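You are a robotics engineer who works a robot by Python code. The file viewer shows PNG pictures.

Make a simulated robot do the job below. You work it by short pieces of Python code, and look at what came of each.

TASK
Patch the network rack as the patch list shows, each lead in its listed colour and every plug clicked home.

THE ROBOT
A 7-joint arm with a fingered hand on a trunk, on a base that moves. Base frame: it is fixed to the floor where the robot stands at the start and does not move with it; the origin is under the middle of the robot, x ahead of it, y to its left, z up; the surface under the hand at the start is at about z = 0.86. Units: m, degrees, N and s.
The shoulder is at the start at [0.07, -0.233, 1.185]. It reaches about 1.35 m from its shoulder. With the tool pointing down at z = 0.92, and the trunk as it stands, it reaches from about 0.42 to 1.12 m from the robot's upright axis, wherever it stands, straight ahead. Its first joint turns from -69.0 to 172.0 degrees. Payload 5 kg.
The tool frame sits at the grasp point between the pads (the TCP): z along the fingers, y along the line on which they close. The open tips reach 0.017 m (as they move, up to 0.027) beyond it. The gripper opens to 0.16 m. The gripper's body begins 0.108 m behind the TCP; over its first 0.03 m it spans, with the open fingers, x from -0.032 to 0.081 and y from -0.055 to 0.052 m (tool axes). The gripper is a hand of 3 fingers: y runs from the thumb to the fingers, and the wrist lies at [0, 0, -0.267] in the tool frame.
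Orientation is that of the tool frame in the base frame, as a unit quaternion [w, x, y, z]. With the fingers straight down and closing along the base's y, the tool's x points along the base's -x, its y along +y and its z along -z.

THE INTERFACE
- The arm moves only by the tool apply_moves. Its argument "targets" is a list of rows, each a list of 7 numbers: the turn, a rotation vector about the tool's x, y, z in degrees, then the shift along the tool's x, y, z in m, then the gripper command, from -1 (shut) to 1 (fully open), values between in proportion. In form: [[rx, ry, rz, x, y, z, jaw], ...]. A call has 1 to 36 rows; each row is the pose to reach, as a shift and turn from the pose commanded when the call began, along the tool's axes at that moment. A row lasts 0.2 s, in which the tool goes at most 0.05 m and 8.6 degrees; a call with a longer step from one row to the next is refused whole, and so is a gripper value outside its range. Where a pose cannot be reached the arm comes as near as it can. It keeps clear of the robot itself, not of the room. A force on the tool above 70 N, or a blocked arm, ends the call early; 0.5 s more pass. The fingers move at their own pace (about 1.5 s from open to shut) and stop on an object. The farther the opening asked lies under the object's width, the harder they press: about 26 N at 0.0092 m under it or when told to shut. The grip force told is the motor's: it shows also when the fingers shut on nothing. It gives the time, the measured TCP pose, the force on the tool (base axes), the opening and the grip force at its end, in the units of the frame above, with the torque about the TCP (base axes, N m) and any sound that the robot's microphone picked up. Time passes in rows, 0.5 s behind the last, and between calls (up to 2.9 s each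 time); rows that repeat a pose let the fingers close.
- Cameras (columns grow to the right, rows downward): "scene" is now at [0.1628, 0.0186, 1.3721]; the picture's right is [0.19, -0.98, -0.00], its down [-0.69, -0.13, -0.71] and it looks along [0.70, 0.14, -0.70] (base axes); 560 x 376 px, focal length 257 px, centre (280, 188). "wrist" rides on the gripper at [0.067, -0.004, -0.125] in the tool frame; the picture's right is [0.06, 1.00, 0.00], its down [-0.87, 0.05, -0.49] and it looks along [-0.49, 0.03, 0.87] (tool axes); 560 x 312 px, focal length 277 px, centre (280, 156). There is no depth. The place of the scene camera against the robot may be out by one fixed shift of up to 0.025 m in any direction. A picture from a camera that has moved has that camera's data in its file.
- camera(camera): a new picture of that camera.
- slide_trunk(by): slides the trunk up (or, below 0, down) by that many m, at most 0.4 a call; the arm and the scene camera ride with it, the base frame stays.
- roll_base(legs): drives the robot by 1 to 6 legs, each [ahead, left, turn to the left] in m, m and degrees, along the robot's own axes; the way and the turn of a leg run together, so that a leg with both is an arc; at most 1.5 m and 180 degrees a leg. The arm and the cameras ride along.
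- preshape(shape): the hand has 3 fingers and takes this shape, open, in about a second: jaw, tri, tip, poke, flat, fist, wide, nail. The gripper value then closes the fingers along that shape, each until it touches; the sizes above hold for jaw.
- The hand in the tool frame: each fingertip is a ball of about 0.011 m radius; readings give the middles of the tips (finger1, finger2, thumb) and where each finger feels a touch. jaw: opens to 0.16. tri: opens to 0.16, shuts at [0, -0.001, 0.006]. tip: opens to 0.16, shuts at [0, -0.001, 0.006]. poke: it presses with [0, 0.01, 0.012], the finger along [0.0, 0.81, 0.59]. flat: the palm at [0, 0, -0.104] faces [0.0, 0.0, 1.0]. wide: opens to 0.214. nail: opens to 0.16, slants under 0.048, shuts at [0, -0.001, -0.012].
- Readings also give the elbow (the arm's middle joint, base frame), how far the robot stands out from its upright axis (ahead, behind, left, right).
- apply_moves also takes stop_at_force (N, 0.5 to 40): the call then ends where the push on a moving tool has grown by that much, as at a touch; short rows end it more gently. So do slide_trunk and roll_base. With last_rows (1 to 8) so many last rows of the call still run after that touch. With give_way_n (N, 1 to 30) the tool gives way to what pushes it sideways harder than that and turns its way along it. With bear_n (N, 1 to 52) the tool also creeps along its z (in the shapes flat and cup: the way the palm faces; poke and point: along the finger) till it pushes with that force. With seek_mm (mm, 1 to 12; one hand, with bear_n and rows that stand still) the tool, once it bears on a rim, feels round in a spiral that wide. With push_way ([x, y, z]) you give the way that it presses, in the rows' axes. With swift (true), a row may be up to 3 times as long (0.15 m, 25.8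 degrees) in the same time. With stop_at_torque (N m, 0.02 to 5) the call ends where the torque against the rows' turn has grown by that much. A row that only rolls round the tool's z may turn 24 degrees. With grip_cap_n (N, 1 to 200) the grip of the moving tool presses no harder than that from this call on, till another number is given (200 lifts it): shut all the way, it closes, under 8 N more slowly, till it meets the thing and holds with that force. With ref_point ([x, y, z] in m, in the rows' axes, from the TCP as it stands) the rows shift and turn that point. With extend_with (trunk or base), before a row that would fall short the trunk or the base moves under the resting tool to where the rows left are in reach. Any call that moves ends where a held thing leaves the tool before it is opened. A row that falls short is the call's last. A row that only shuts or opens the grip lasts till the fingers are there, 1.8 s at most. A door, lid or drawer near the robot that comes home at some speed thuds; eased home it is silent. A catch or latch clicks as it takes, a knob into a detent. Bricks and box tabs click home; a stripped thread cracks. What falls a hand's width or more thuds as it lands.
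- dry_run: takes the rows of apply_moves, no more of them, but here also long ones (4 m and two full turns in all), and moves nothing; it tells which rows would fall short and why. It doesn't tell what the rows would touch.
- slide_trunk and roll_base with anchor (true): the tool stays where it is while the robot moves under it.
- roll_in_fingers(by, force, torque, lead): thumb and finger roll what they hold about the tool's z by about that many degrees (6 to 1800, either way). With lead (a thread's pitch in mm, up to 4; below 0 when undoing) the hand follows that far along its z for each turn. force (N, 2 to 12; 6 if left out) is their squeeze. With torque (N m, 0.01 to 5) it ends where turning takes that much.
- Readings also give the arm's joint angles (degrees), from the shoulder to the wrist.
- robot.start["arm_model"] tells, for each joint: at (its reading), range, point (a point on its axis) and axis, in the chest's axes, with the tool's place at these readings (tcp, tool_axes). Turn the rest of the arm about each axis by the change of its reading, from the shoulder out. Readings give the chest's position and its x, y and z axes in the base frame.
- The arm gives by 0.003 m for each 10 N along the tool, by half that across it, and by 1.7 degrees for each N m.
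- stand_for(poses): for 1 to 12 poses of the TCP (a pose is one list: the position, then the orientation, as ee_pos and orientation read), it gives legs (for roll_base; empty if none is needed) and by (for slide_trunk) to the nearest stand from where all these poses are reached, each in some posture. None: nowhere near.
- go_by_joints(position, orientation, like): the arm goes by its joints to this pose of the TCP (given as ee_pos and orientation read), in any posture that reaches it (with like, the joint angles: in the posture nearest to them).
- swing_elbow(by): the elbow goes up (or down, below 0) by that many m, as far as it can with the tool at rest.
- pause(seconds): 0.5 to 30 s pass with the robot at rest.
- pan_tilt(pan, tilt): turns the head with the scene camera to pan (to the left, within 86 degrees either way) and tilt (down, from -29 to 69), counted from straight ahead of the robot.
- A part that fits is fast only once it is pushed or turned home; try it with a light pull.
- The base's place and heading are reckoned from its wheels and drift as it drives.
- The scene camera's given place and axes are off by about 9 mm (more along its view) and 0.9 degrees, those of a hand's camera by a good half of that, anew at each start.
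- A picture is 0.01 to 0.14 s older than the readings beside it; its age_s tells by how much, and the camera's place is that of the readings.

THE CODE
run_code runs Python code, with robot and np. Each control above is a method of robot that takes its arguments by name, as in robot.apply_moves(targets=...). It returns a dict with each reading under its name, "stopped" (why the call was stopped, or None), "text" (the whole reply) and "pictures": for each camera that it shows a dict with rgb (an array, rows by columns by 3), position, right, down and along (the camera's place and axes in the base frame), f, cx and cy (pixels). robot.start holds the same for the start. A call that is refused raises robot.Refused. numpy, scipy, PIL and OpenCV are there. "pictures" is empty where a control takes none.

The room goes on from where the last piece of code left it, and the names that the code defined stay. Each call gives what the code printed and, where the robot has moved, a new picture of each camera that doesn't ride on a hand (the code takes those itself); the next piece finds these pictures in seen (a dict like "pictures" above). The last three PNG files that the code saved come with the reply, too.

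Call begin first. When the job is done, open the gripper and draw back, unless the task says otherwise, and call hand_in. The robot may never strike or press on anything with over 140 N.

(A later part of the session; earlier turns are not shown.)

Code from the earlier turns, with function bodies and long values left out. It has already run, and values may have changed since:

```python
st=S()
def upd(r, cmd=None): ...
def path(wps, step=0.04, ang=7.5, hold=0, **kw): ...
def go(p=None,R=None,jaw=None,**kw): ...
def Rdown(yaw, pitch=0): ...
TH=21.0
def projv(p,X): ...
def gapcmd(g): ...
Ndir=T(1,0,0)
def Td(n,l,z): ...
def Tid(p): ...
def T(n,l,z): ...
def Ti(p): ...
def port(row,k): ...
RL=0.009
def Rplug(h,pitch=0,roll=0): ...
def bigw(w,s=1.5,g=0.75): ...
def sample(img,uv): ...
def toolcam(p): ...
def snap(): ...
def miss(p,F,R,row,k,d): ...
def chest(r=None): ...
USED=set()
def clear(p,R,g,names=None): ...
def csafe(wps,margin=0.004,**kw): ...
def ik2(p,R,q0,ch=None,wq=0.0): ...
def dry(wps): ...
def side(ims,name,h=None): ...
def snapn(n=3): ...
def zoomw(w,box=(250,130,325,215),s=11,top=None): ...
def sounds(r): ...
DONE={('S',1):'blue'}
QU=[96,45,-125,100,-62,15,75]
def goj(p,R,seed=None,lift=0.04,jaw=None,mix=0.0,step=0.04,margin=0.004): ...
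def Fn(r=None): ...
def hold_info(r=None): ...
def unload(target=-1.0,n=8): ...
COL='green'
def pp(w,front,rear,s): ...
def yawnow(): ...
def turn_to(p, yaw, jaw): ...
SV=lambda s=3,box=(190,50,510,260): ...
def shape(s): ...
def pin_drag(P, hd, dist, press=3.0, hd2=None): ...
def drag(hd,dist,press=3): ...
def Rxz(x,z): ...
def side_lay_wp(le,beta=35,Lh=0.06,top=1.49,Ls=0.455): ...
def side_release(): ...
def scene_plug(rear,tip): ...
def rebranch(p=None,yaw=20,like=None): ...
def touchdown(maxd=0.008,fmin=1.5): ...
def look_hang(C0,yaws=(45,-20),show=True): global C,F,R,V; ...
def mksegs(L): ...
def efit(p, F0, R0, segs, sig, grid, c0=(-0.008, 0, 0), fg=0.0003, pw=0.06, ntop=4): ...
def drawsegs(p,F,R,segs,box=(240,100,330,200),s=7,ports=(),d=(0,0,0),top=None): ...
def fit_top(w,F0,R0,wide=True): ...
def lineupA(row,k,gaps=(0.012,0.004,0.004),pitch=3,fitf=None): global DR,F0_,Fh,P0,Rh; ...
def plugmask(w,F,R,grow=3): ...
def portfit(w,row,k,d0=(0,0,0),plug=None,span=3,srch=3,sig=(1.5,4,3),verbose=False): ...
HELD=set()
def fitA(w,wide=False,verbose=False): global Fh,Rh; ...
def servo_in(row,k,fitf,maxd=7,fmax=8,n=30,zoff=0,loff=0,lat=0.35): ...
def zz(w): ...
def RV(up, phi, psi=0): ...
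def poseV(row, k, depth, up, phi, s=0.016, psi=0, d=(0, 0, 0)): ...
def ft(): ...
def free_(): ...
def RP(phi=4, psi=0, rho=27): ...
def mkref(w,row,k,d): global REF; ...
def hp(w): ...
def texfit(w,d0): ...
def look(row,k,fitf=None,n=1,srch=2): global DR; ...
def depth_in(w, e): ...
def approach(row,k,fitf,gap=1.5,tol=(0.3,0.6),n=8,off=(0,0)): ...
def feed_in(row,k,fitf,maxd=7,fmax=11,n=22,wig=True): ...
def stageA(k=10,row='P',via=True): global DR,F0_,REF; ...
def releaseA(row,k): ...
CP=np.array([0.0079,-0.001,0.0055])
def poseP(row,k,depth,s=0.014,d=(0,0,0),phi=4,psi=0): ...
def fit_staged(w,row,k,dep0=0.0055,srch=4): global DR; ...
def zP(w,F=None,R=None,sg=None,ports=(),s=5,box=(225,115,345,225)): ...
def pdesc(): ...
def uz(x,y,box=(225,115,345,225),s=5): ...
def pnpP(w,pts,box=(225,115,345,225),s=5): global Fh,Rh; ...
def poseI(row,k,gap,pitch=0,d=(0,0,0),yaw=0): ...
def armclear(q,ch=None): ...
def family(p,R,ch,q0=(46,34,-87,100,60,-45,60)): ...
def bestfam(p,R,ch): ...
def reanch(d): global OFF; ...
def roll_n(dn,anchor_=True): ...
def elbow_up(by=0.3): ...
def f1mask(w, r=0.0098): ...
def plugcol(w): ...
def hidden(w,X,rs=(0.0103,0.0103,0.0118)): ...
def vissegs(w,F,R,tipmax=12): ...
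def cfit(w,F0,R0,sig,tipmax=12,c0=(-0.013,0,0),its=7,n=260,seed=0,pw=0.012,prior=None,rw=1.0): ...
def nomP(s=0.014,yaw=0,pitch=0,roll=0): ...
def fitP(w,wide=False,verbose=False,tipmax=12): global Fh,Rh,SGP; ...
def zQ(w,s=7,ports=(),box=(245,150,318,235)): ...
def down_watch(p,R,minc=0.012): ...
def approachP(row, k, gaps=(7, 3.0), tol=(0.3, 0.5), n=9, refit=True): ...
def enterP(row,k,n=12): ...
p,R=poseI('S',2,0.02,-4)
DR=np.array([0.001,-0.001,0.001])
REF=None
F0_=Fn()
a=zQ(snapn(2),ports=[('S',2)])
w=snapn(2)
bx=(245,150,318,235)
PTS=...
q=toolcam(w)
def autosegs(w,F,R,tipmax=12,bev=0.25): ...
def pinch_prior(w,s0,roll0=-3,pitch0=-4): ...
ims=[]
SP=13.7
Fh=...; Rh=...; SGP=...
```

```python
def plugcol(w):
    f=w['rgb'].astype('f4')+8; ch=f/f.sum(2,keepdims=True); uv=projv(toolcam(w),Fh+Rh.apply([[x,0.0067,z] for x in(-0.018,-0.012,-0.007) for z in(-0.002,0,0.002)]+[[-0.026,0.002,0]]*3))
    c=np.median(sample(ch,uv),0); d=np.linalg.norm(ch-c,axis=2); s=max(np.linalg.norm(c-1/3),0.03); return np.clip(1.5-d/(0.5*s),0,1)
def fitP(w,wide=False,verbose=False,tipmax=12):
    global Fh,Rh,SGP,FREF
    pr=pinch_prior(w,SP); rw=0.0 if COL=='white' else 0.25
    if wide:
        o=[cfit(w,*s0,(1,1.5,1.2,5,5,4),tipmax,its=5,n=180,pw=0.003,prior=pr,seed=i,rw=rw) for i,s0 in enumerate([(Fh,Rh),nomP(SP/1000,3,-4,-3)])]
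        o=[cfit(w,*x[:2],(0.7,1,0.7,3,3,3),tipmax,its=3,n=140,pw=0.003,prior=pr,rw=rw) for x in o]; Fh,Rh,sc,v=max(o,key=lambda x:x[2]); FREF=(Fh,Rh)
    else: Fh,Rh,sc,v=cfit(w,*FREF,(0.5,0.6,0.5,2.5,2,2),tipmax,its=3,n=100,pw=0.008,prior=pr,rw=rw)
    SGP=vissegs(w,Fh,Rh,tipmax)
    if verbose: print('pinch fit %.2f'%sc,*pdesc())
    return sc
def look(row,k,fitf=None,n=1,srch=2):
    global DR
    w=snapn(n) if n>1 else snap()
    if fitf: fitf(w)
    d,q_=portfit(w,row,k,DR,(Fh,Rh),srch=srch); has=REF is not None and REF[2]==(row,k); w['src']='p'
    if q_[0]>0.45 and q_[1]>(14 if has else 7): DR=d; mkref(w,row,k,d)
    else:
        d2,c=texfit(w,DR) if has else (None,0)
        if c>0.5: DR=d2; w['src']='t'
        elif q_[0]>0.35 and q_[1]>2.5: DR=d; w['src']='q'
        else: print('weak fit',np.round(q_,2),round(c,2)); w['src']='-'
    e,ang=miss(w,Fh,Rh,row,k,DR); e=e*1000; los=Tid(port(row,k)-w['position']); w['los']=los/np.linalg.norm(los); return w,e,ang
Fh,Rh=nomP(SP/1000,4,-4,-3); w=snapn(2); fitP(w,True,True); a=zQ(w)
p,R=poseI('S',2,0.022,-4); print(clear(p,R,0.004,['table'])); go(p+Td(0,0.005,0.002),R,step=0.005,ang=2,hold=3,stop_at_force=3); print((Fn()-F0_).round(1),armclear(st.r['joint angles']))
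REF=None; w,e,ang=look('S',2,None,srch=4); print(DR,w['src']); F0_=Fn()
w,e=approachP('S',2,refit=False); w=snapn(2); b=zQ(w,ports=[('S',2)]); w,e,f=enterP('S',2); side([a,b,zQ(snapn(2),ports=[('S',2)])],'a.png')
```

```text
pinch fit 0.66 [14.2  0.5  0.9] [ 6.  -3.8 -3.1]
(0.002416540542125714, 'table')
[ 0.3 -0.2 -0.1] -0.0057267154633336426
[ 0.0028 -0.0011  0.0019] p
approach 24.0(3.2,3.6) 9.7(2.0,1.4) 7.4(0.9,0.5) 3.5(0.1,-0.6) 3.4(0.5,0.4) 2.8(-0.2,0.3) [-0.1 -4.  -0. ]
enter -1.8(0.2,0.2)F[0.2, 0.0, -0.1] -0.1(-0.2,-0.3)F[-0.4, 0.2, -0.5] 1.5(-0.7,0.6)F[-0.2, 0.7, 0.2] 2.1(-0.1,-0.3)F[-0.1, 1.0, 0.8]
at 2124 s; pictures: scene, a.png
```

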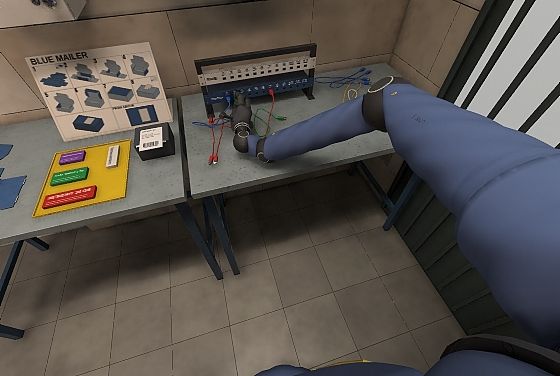

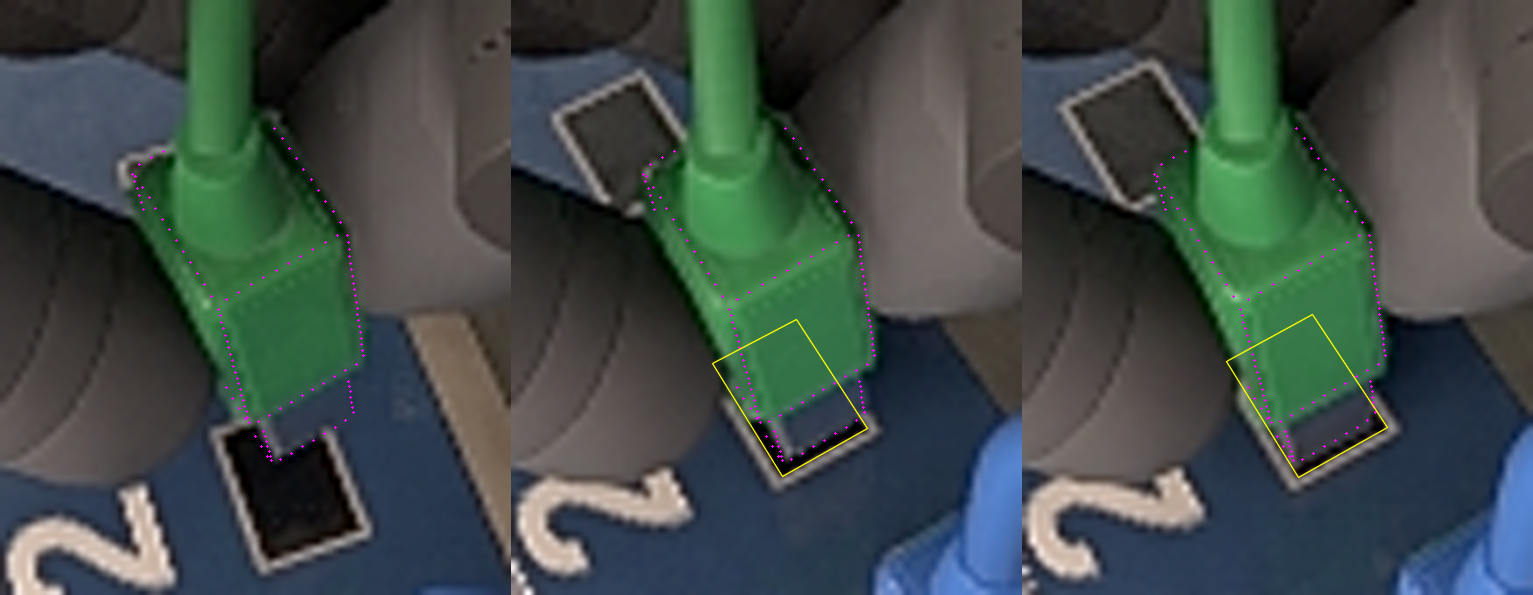

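```python
ARMW=True
def armwatch():
    if ARMW and st.pm[2]<1.05 and abs(st.Rm.apply([0,0,1])[2])<0.5 and armclear(st.r['joint angles'])<0.014:
        r0=st.r; r=upd(robot.swing_elbow(by=0.15),(st.p,st.R)); print('[elbow up: %.3f]'%armclear(r['joint angles']),end=' '); path([(st.p,st.R,st.jaw)],hold=2)
        if armclear(st.r['joint angles'])<0.004: raise RuntimeError('forearm low')
def go(p=None,R=None,jaw=None,**kw):
    armwatch(); return path([(st.p if p is None else p, st.R if R is None else R, st.jaw if jaw is None else jaw)],**kw)
print('leant' in st.r['text']); armwatch(); print((Fn()-F0_).round(1))
w,dep,res=feed_in('S',2,None,maxd=13.5,fmax=17,n=26); hold_info(); w=snapn(2); side([zQ(w,ports=[('S',2)]),bigw(w,1.5)],'a.png')
```

```text
False
[elbow up: 0.022] [-0.3  1.1  1.7]
[elbow up: 0.020] 3.7(0.3,0.3)F[-1.0, 0.3, 2.0] 3.8(0.1,-0.2)F[-1.8, 0.5, 1.0] 3.1(0.5,-0.0)F[-3.2, 0.7, 0.9] 3.8(1.3,-0.6)F[-5.0, 0.6, 0.2] 6.2(0.9,-0.5)F[-3.1, 0.8, -0.1] 7.6(0.2,-0.8)F[-3.8, -0.2, -1.1] 8.1(0.0,-0.2)F[-5.5, -0.1, -1.9] 9.0(0.0,-0.0)F[-6.6, -0.2, -1.8] 9.1(-0.1,0.7)F[-9.2, -0.2, -0.0] 9.3(-0.1,0.7)F[-11.8, 0.5, -0.5] 9.6(-0.1,1.0)F[-13.4, -0.2, 0.3] 10.1(0.1,1.1)F[-14.4, -0.0, -0.0] 10.6(0.4,1.5)F[-14.9, 0.8, 3.4] 10.6(0.6,1.4)F[-15.5, -2.1, 1.4] 10.5(0.8,1.1)F[-14.9, -0.5, -0.6] 10.4(0.7,0.9)F[-18.6, -0.4, -1.1] force
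gap 0.0001 F 24.3 [ 12.3  -3.7 -11.9] [[15.0, 7.0, 11.0], None, [2.0, -7.0, 4.0]]
at 2140 s; pictures: scene, a.png
```

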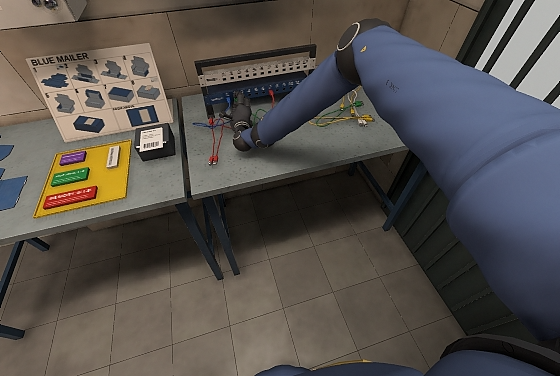

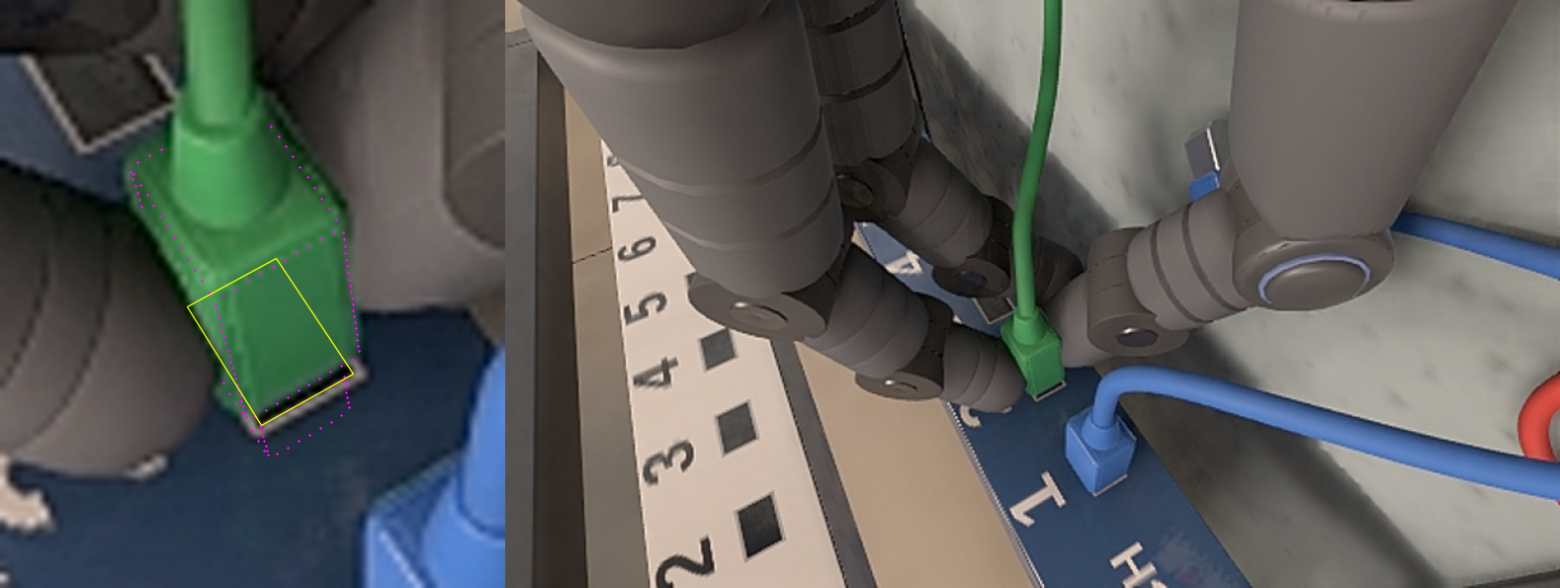

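```python
def push_click(row,k,back=0.0055,fmax=24):
    unload(); go(jaw=gapcmd(0.012),hold=4); go(st.p-Ndir*back,hold=3); f0=Fn(); go(jaw=-1,hold=6,grip_cap_n=26); hold_info(); p0=st.p.copy(); ok=False; log=[]
    for i in range(16):
        f=Fn()-F0_; sd=np.clip(np.where(abs(f[1:])>1.2,f[1:],0)*0.2,-0.6,0.6)/1000
        r=go(st.p+Td(0.002 if f[0]>-9 else 0.0013,*sd),hold=2); f=Fn()-F0_; log.append('%.1f/%.0f%s'%(Tid(st.p-p0)[0]*1000,-f[0],sounds(r) or ''))
        if any('snap' in s_ for s_ in sounds(r)): ok=True; break
        if f[0]<-fmax: break
    if ok:
        r=go(st.p+Ndir*0.001,hold=2); log.append('%.0f'%-(Fn()-F0_)[0]); USED.add((row,k)); DONE[(row,k)]=COL
    print(' '.join(log),'snapped',ok); hold_info(); unload(); return ok
ok=push_click('S',2); w=snapn(2); side([zQ(w,ports=[('S',2)]),bigw(w,1.5)],'a.png')
```

```text
gap 0.0008 F 12.6 [ 13.1   2.3 -12.2] [[11.0, 6.0, 6.0], None, [4.0, -5.0, 6.0]]
2.0/3 4.0/6 6.0/11 7.3/14 8.6/16['heard: snap'] 15 snapped True
gap 0.0019 F 26.4 [13.4 -1.2 -9.8] [[11.0, 8.0, 5.0], None, [2.0, -4.0, 4.0]]
at 2154 s; pictures: scene, a.png
```

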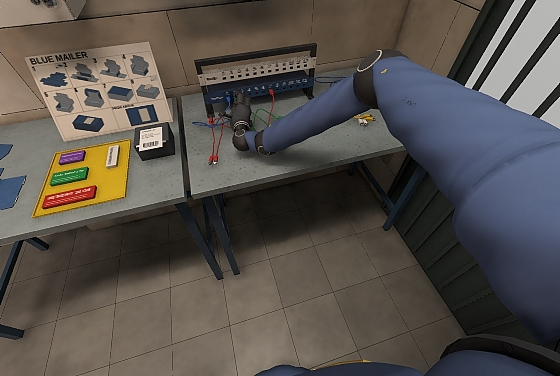

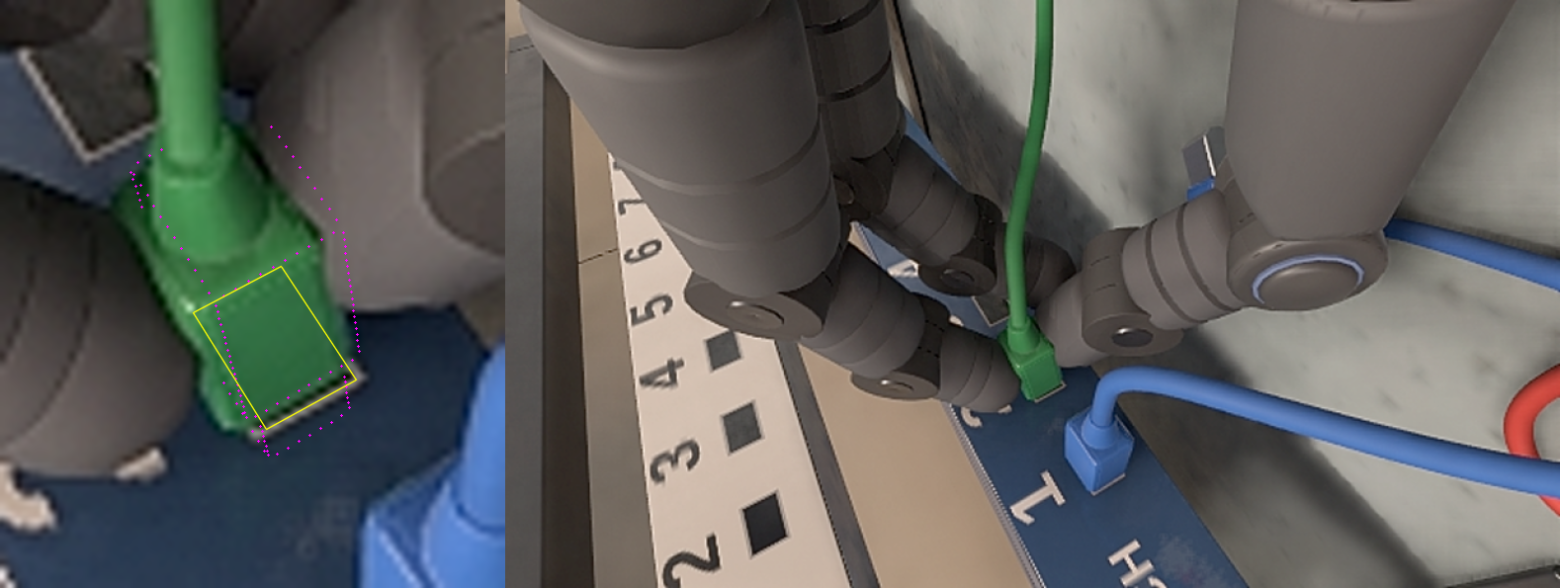

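```python
def pull_test(fp=6):
    p0=st.p.copy(); m0=st.pm.copy(); log=[]
    for i in range(6):
        go(st.p-Ndir*0.0013,hold=2); f=Fn()-F0_; log.append(round(f[0],1))
        if f[0]>fp: break
    print('pull',log); go(p0,hold=2)
def leaveP():
    go(jaw=gapcmd(0.014),hold=5); go(st.p-Ndir*0.018,step=0.008,hold=1); w=snapn(2); go(st.p+Td(-0.025,0.004,0.008),jaw=gapcmd(0.024),step=0.01); go(st.p+Td(-0.045,0.02,0.05),jaw=gapcmd(0.04),step=0.02); go(st.p+Td(-0.03,0.01,0.09),hold=2); return w
pull_test(); w=leaveP(); a=zoomw(w,(215,120,345,260),4,200); w=snap(); side([a,bigw(w,1.8)],'a.png'); print(Ti(st.pm))
```

```text
[elbow up: 0.025] pull [np.float64(2.8), np.float64(5.6), np.float64(1.1), np.float64(3.9), np.float64(5.1), np.float64(3.4)]
[0.6454 0.1686 1.0743]
at 2171 s; pictures: scene, a.png
```

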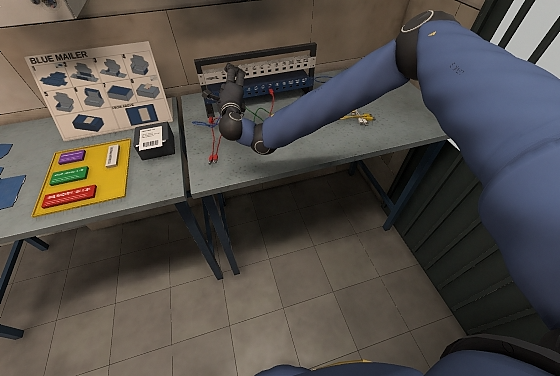

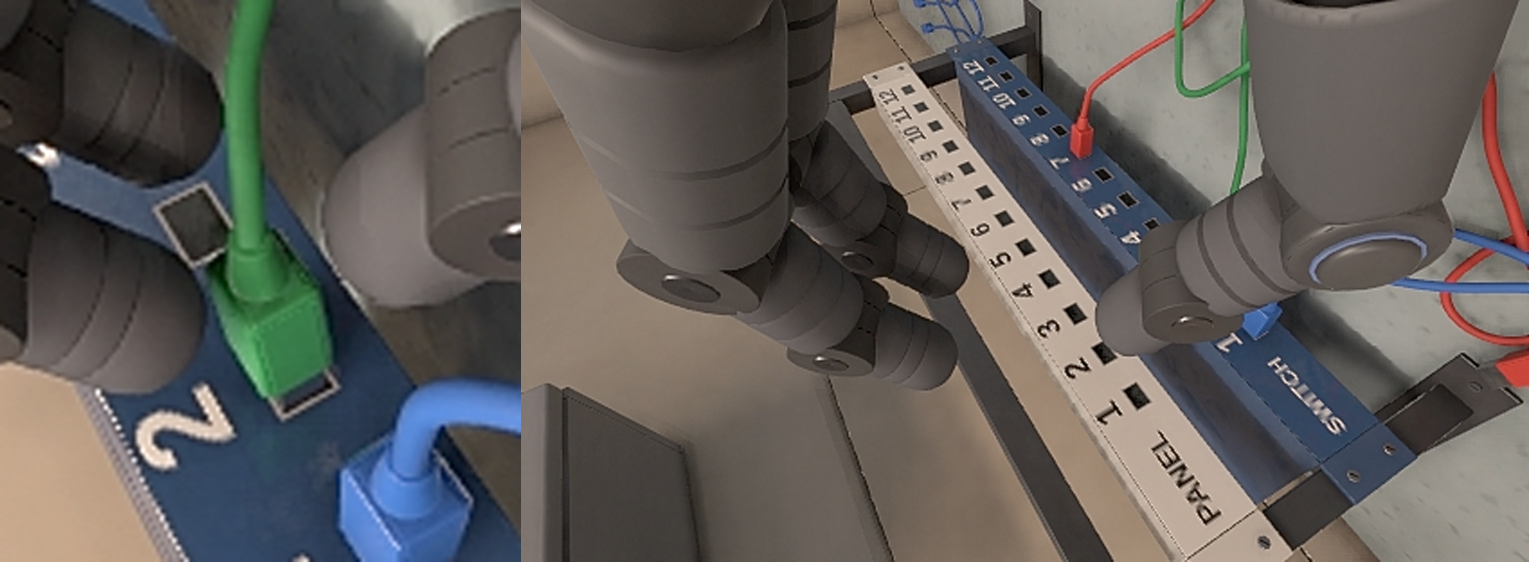

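```python
USED.discard(('S',2)); HELD.add(('S',2))
p,R=poseP('S',2,0.007,s=0.0185,phi=3); go(p+Td(-0.07,0.02,0.06),R,hold=1); elbow_up(0.15); down_watch(p+Td(-0.045,0.004,0.008),R); go(jaw=gapcmd(0.018),hold=2); F0_=Fn()
go(p+Td(-0.02,0.0,0.002),step=0.008,hold=3,stop_at_force=3); w=snapn(2); F1,R1,v,sg=fit_staged(w,'S',2,0.007,3); a=zP(w,F1,R1,sg,[('S',2),('S',3)]); dep=0.007+v[0]/1000
p,R=poseP('S',2,dep,s=0.0185,d=DR,phi=3); e=p-w['tcp']; go(st.p+e+Td(0,-0.024*np.sin(np.radians(v[3])),-0.0005),step=0.005,hold=3,stop_at_force=3); print((Fn()-F0_).round(1)); F0_=Fn(); side([a,zP(snapn(2))],'a.png')
```

```text
elbow [ 0.23 -0.13  1.38] [95.3, 19.6, -147.2, 89.3, 33.2, -69.0, 142.8] arm clear 0.093
arm clear 0.036 [84.6, 23.1, -137.6, 80.6, 40.2, -61.0, 129.6]
rack [ 3.5 -1.6  1.7] [ 0.7 15.4] plug 10.5 [ 1.2  0.   0.8  2.5 -3.8 -2.8]
[0.  0.4 0. ]
at 2184 s; pictures: scene, a.png
```

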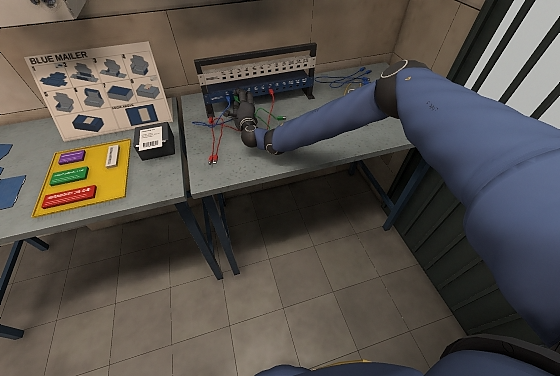

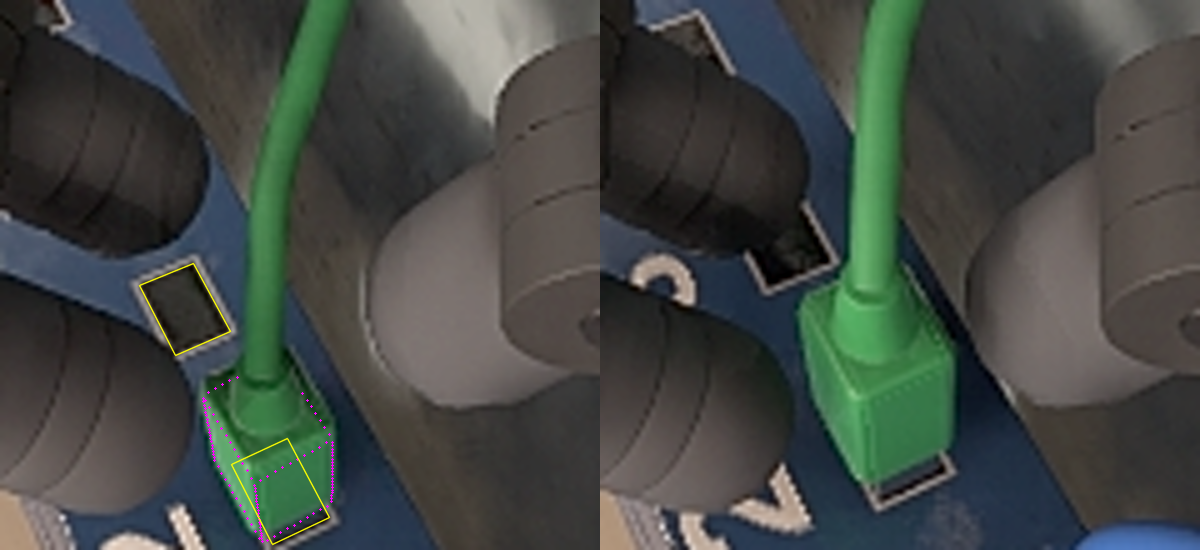

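```python
go(jaw=-1,hold=6,grip_cap_n=26); hold_info(); p0=st.p.copy(); ims=[]; after=0
for i in range(22):
    f=Fn()-F0_; sd=np.clip(np.where(abs(f[1:])>1.2,f[1:],0)*0.2,-0.6,0.6)/1000
    r=go(st.p+Td(0.002 if f[0]>-7 else 0.0012,*sd),hold=2); f=Fn()-F0_; print('%.1f'%(Tid(st.p-p0)[0]*1000),f.round(1),sounds(r),r['touch'][0])
    if f[0]<-7: ims.append(zoomw(snapn(2),(265,190,310,222),6,170))
    if f[0]<-23: break
ims=ims[-10:]; side(ims[:5],'a.png'); side(ims[5:] or ims[:1],'b.png')
```

```text
gap 0.0021 F 26.1 [ 13.5  -0.3 -10.2] [[11.0, 9.0, 6.0], None, [2.0, -3.0, 4.0]]
2.0 [-2.8  0.4  0.8] [] [0.0118, 0.0087, 0.0059]
4.0 [-5.3 -0.   0.2] [] [0.0111, 0.0078, 0.0061]
6.0 [-9.8  0.1  0.7] [] [0.0106, 0.008, 0.0049]
7.2 [-13.3  -0.1   0.6] [] [0.0105, 0.0079, 0.0052]
8.4 [-14.1  -1.    1.1] [] [0.0108, 0.0085, 0.005]
9.6 [-14.7  -1.1   0.2] [] [0.0099, 0.0081, 0.0055]
10.8 [-16.5  -0.7   0.8] [] [0.0107, 0.0079, 0.0043]
12.0 [-15.3   1.    0.4] [] [0.0117, 0.0077, 0.0042]
13.2 [-16.8  -0.3   0. ] [] [0.0123, 0.008, 0.0069]
14.4 [-19.5  -0.3   0. ] [] [0.0147, 0.0087, 0.0096]
15.6 [-21.2  -0.2  -0.4] [] [0.0145, 0.0085, 0.0087]
16.8 [-22.9  -2.3  -0.4] [] [0.0151, 0.0091, 0.0102]
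18.0 [-25.9  -2.6  -0.2] [] [0.0164, 0.0084, 0.0093]
at 2196 s; pictures: scene, a.png, b.png
```

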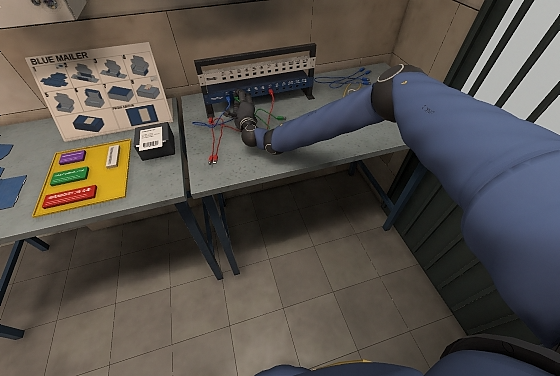

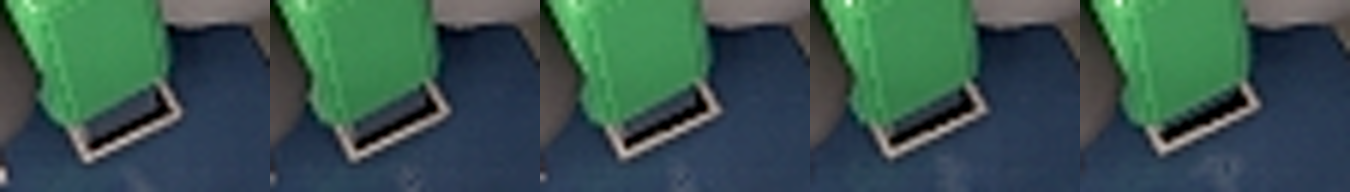

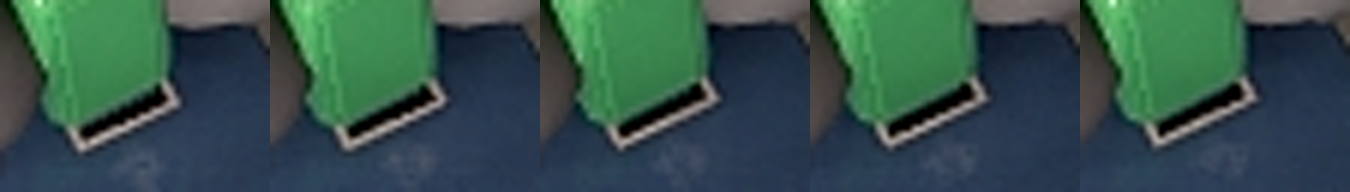

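```python
def push_rear(row,k,fmax=22,at=0.0325,show=True):
    global F0_
    unload(); go(jaw=gapcmd(0.012),hold=4); go(st.p-Ndir*0.012,step=0.008,hold=3); HELD.add((row,k))
    w=snapn(2); F1,R1,v,sg=fit_staged(w,row,k,0.0095,2); C=w['tcp']+w['R'].apply(CP+[0,0.0003,0]); e=port(row,k)+Td(*DR)-Ndir*at-C
    print('to relief',(Tid(e)*1000).round(1)); go(st.p+e,step=0.008,hold=3); F0_=Fn()
    go(jaw=-1,hold=6,grip_cap_n=24); hold_info(); p0=st.p.copy(); ok=False; log=[]; ims=[]; after=0
    for i in range(24):
        f=Fn()-F0_; sd=np.clip(np.where(abs(f[1:])>1.0,f[1:],0)*0.25,-0.7,0.7)/1000
        r=go(st.p+Td(0.002 if f[0]>-9 else 0.0013,*sd),hold=2); f=Fn()-F0_; log.append('%.1f/%s%s'%(Tid(st.p-p0)[0]*1000,np.round(f).astype(int).tolist(),sounds(r) or ''))
        if any('snap' in s_ for s_ in sounds(r)): ok=True
        if f[0]<-9: ims.append(zoomw(snap(),(255,170,325,235),3,170))
        if f[0]<-fmax or (ok and f[0]<-18): break
    if ok: USED.add((row,k)); HELD.discard((row,k)); DONE[(row,k)]=COL
    print(' '.join(log),'snapped',ok); hold_info(); unload(); go(jaw=gapcmd(0.014),hold=4); w=snapn(2)
    if show: side(ims[-7:] or [zP(w)],'b.png')
    return ok,w
ok,w=push_rear('S',2); side([zoomw(w,(235,150,345,260),7,170)],'a.png')
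```

```text
rack [ 3.7 -1.8  1.1] [ 0.6 10.5] plug 8.7 [ 1.4 -0.2  0.9 -0.2 -2.5 -1. ]
to relief [-3.7  2.7 -0.3]
gap 0.0 F 4.2 [ 12.7   5.1 -10.6] [[11.0, 6.0, 10.0], None, [3.0, -3.0, 9.0]]
2.0/[-6, -1, 0] 4.0/[-10, -1, 0] 5.3/[-13, 0, 1] 6.6/[-14, 0, 0] 7.9/[-16, 1, 0] 9.2/[-17, 0, 0] 10.5/[-20, 1, 0] 11.8/[-22, 1, 0] snapped False
gap 0.0001 F 24.4 [14.2  1.5 -7.8] [[12.0, 8.0, 8.0], None, [2.0, -2.0, 6.0]]
at 2214 s; pictures: scene, b.png, a.png
```

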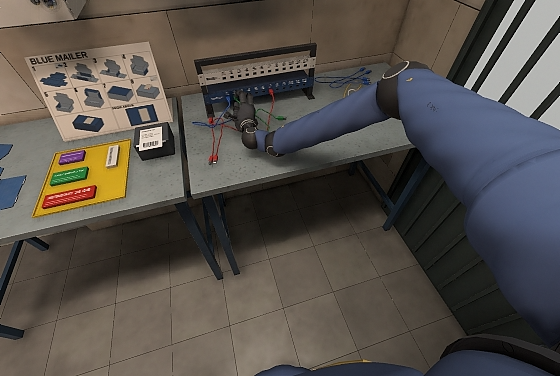

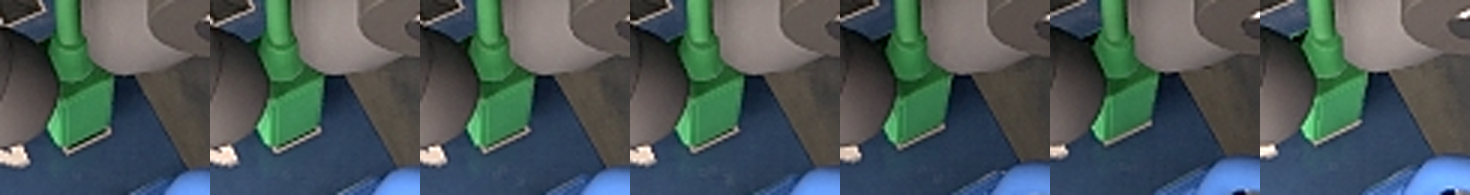

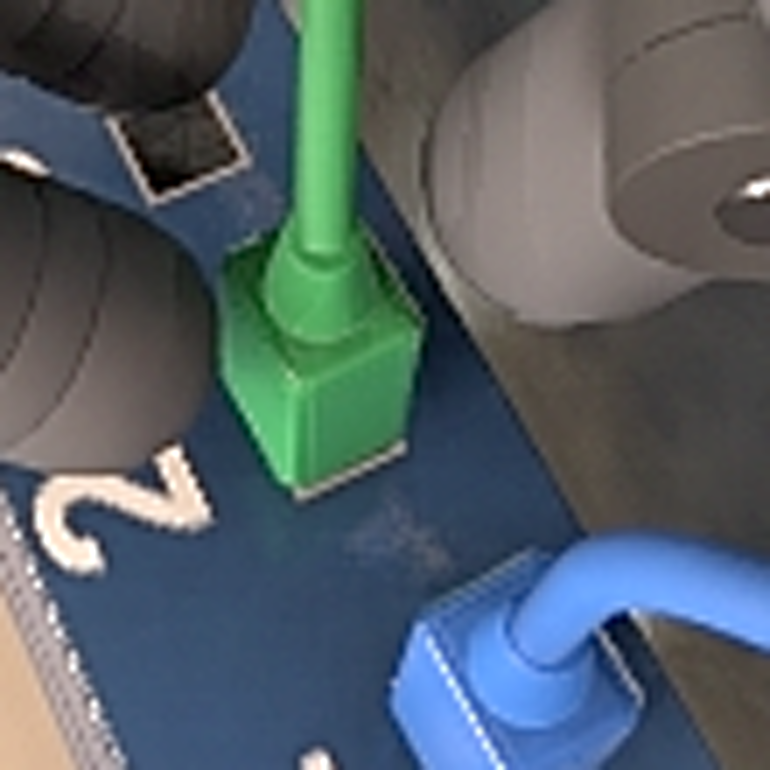

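```python
F1,R1,v,sg=fit_staged(w,'S',2,0.0115,2); C=w['tcp']+w['R'].apply(CP); e=port('S',2)+Td(*DR)-Ndir*0.017-C; print((Tid(e)*1000).round(1)); go(st.p+e,step=0.005,hold=3,stop_at_force=3); F0_=Fn()
r=go(jaw=-1,hold=6,grip_cap_n=24); hold_info(); print(sounds(r),(Fn()-F0_).round(1)); p0=st.p.copy(); ims=[]
for i in range(9):
    r=go(st.p-Ndir*0.001,hold=2); f=Fn()-F0_; print(i,f.round(1),sounds(r)); ims.append(zoomw(snap(),(255,170,325,235),3,170))
    if f[0]>8.5: break
side(ims[-7:],'a.png')
```

```text
rack [ 2.7 -0.7  0.8] [ 0.7 11.6] plug 10.5 [ 0.7  0.3  0.5  1.2 -1.3 -3. ]
[12.2  0.4  1.2]
gap 0.0018 F 24.0 [ 12.7  -0.8 -12.2] [[11.0, 7.0, 7.0], None, [3.0, -5.0, 5.0]]
[] [ 0.5  1.3 -0. ]
0 [1.7 3.1 0.1] []
1 [3.8 3.2 0.1] []
2 [5.2 3.4 0. ] []
3 [ 7.5  3.3 -0.2] []
4 [9.5 3.1 0.4] []
at 2222 s; pictures: scene, a.png
```

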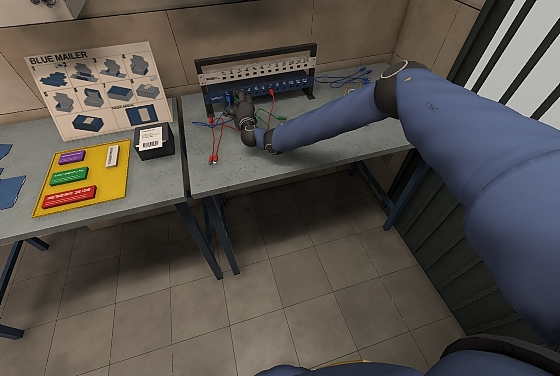

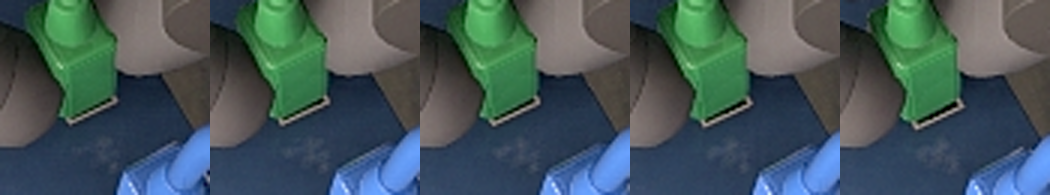

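```python
go(p0+Td(0,0.0008,0),hold=2); print((Fn()-F0_).round(1)); ims=[]
for i in range(9):
    f=Fn()-F0_; sd=np.clip(np.where(abs(f[1:])>1.0,f[1:],0)*0.25,-0.7,0.7)/1000
    r=go(st.p+Td(0.0012,*sd),hold=2); f=Fn()-F0_; print(i,f.round(1),sounds(r)); ims.append(zoomw(snap(),(255,170,325,235),3,170))
    if f[0]<-13: break
side(ims[-7:],'b.png'); unload(); USED.add(('S',2)); HELD.clear(); DONE[('S',2)]='green'
w=leaveP(); side([zoomw(w,(235,150,345,260),7,170)],'a.png')
```

```text
[-0.7  1.  -0.2]
0 [-5. -1.  0.] []
1 [-7.8 -0.9  0.2] []
2 [-9.7 -0.3  0.4] []
3 [-12.1   0.7   0.2] []
4 [-13.3   0.1   0.5] []
at 2234 s; pictures: scene, b.png, a.png
```

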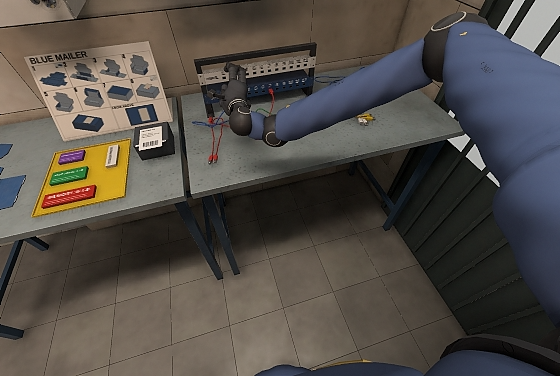

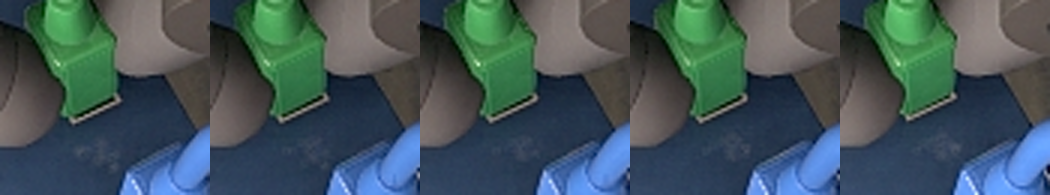

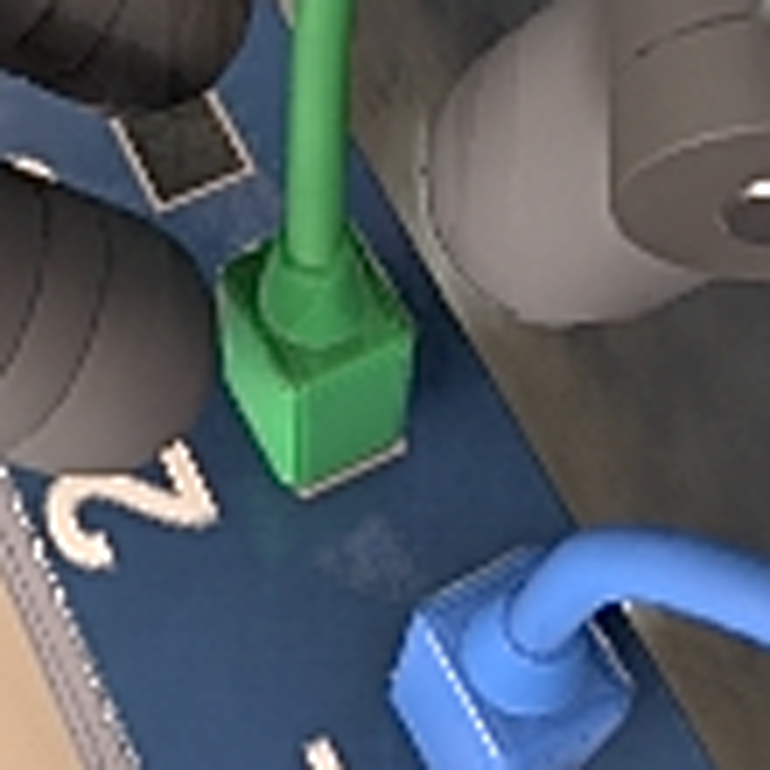

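```python
NEAR,FAR=-0.12,-0.385
def base_n(): return Ti([*st.r['robot x, y, heading'][:2],0])[0]
def to_upright(p=None,yaw=0,jaw=0.05):
    goj(T(0.55,Ti(st.p)[1],1.12) if p is None else p,Rdown(TH+yaw),QU,lift=0.03,jaw=gapcmd(jaw))
to_upright(T(0.45,0.1,1.14)); roll_n(NEAR-base_n()); shape('nail'); go(jaw=gapcmd(0.09),hold=1); print(st.r['joint angles'],Ti(st.r['elbow']))
wp=turn_to(T(0.70,-0.42,1.12),-30,gapcmd(0.09)); print(dry(wp)); csafe(wp,hold=3); w=snap(); print(st.r['joint angles'],Ti(st.r['elbow'])); side([bigw(w,2.5)],'a.png'); side([SV(4,(250,60,450,200))],'b.png')
```

```text
base [-0.119  0.272  0.   ] 1.03 None [0.449 0.099 1.141]
[129.8, 39.0, -119.5, 132.2, -68.1, 20.3, 89.9] [ 0.3215 -0.2878  1.6372]
every row is in reach
fingertips at the last pose, as now bent (base frame): [[0.768, -0.121, 1.114], [0.798, -0.126, 1.114], [0.765, -0.234, 1.116]]
[125.9, 53.1, -139.8, 71.7, -77.5, 25.2, 42.9] [ 0.2671 -0.3943  1.5446]
at 2257 s; pictures: scene, a.png, b.png
```

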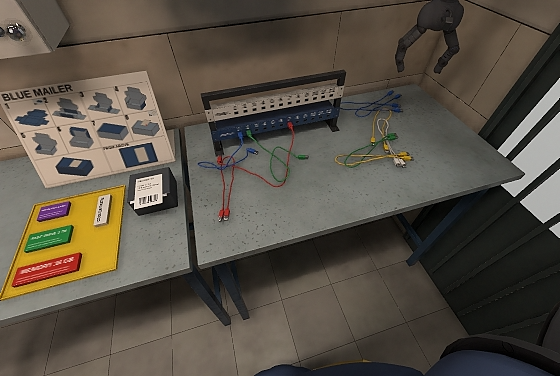

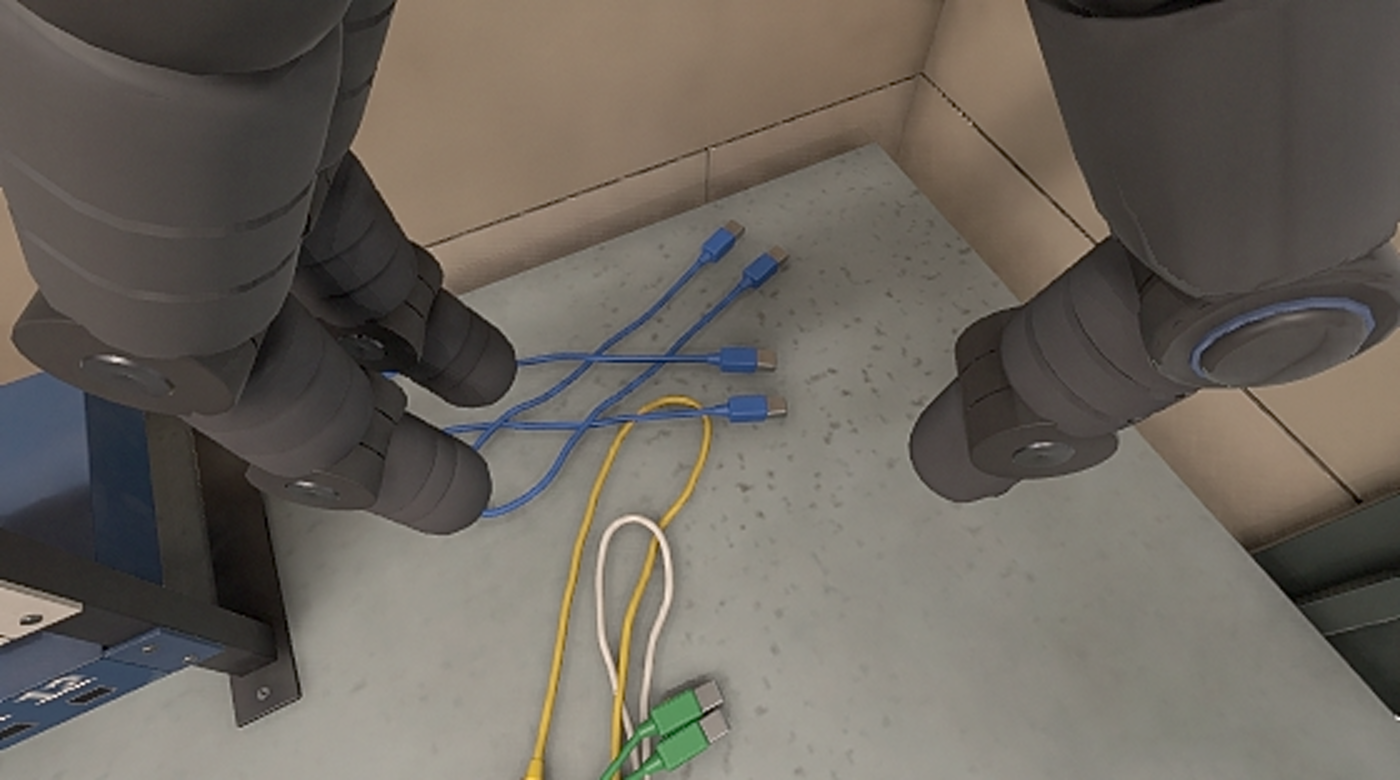

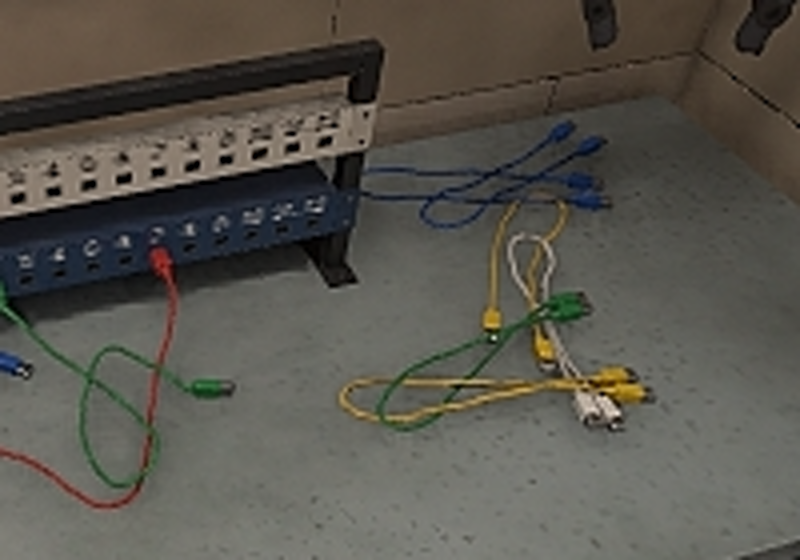

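```python
B3a=pp(w,(773,259),(749,276),2.5); B3b=pp(w,(728,232),(706,250),2.5); B2a=pp(w,(765,405),(728,406),2.5); B2b=pp(w,(755,358),(722,358),2.5); print(B3a,B3b,B2a,B2b)
cp,cR=chest(); p=T(B3a[0],B3a[1],0.86); R=Rdown(TH+B3a[2])
for dn,dl,dz in((0,0,-0.1),(0,0,-0.2),(0.08,0,-0.1),(0.12,0,-0.1),(0.08,0,-0.2)):
    q,e,pts=ik2(p,R,np.array([100,40,-140,30,-60,40,70.]),(cp+Td(dn,dl,dz),cR)); print(dn,dl,dz,'%.3f'%e,q.round(),Ti(np.array(pts[3])).round(2))
print(st.r['trunk travel left (down, up)'],clear(p+[0,0,0.02],R,0.03))
```

```text
(np.float64(0.9132), np.float64(-0.5806), np.float64(-75.4)) (np.float64(0.9502), np.float64(-0.5637), np.float64(-69.8)) (np.float64(0.8117), np.float64(-0.5175), np.float64(-114.7)) (np.float64(0.8453), np.float64(-0.5287), np.float64(-116.5))
0 0 -0.1 0.074 [  90.   34. -147.   13.  -52.   51.   80.] [ 0.44 -0.26  1.22]
0 0 -0.2 0.077 [  97.   34. -147.   15.  -61.   49.   74.] [ 0.43 -0.26  1.18]
0.08 0 -0.1 0.034 [  91.   36. -147.   15.  -61.   52.   72.] [ 0.51 -0.28  1.24]
0.12 0 -0.1 0.014 [  92.   37. -147.   17.  -66.   52.   68.] [ 0.54 -0.29  1.24]
0.08 0 -0.2 0.038 [  99.   36. -147.   17.  -70.   50.   65.] [ 0.5  -0.28  1.2 ]
[-0.748, 0.192] (0.0005000000000000586, 'table')
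at 2257 s; pictures: none, as the robot has not moved
```

```python
for dn,dl,dz in((0.08,-0.12,-0.05),(0.12,-0.08,-0.05),(0.05,-0.2,-0.05)):
    print(dn,dl,dz)
    for p_,R_ in((p,R),(T(0.84,-0.53,0.86),Rdown(TH-116)),(T(0.78,-0.5,1.1),Rdown(TH-75,35)),(T(0.70,-0.42,1.12),Rdown(TH-30))):
        q,e,pts=ik2(p_,R_,np.array([100,40,-140,30,-60,40,70.]),(cp+Td(dn,dl,dz),cR)); print('  %.3f'%e,q.round(),Ti(np.array(pts[3])).round(2))
```

```text
0.08 -0.12 -0.05
  0.000 [  91.   33. -142.   22.  -65.   46.   76.] [ 0.52 -0.36  1.29]
  0.000 [  97.   50. -120.   56.  -71.   17.  125.] [ 0.43 -0.49  1.34]
  0.000 [ 130.   47. -143.   93.  -81.   -8.  113.] [ 0.37 -0.48  1.54]
  0.000 [ 137.   56. -140.   94.  -80.   23.   60.] [ 0.29 -0.54  1.53]
0.12 -0.08 -0.05
  0.000 [  92.   39. -130.   27.  -71.   35.   70.] [ 0.53 -0.38  1.3 ]
  0.000 [  98.   55. -120.   60.  -72.   15.  123.] [ 0.43 -0.48  1.34]
  0.000 [ 133.   52. -144.   97.  -82.  -11.  111.] [ 0.36 -0.48  1.53]
  0.000 [ 141.   61. -143.   97.  -82.   21.   57.] [ 0.28 -0.53  1.51]
0.05 -0.2 -0.05
  0.000 [  91.   30. -134.   25.  -69.   39.   78.] [ 0.51 -0.42  1.29]
  0.000 [  97.   45. -120.   59.  -71.   17.  132.] [ 0.43 -0.54  1.34]
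  0.000 [ 128.   38. -143.   92.  -80.   -3.  119.] [ 0.39 -0.49  1.56]
  0.000 [ 133.   50. -137.   95.  -77.   25.   68.] [ 0.3  -0.58  1.55]
at 2257 s; pictures: none, as the robot has not moved
```

```python
def roll_to(n,l,anchor_=True):
    x,y,hd=st.r['robot x, y, heading']; d=T(n,l,0)-[x,y,0]; c,s=np.cos(np.radians(hd)),np.sin(np.radians(hd))
    r=upd(robot.roll_base(legs=[[float(c*d[0]+s*d[1]),float(-s*d[0]+c*d[1]),0]],anchor=anchor_)); print('base',Ti([*r['robot x, y, heading'][:2],0]).round(3),round(r['robot x, y, heading'][2]-TH,2),r['stopped'],Ti(st.pm).round(3),'elbow',Ti(r['elbow']).round(2)); return r
csafe(turn_to(T(0.79,-0.48,1.03),-75,gapcmd(0.05))); roll_to(0.0,0.19); upd(robot.slide_trunk(by=-0.05,anchor=True),(st.p,st.R)); COL='blue'
csafe([(T(0.88,-0.55,0.97),st.R,st.jaw)],hold=3); w=snap(); side([bigw(w,2)],'a.png'); print(st.r['joint angles'])
```

```text
base [0.003 0.182 0.   ] 0.63 None [ 0.791 -0.484  1.031] elbow [ 0.36 -0.52  1.48]
[108.3, 49.4, -130.1, 53.5, -75.3, 24.5, 79.2]
at 2269 s; pictures: scene, a.png
```

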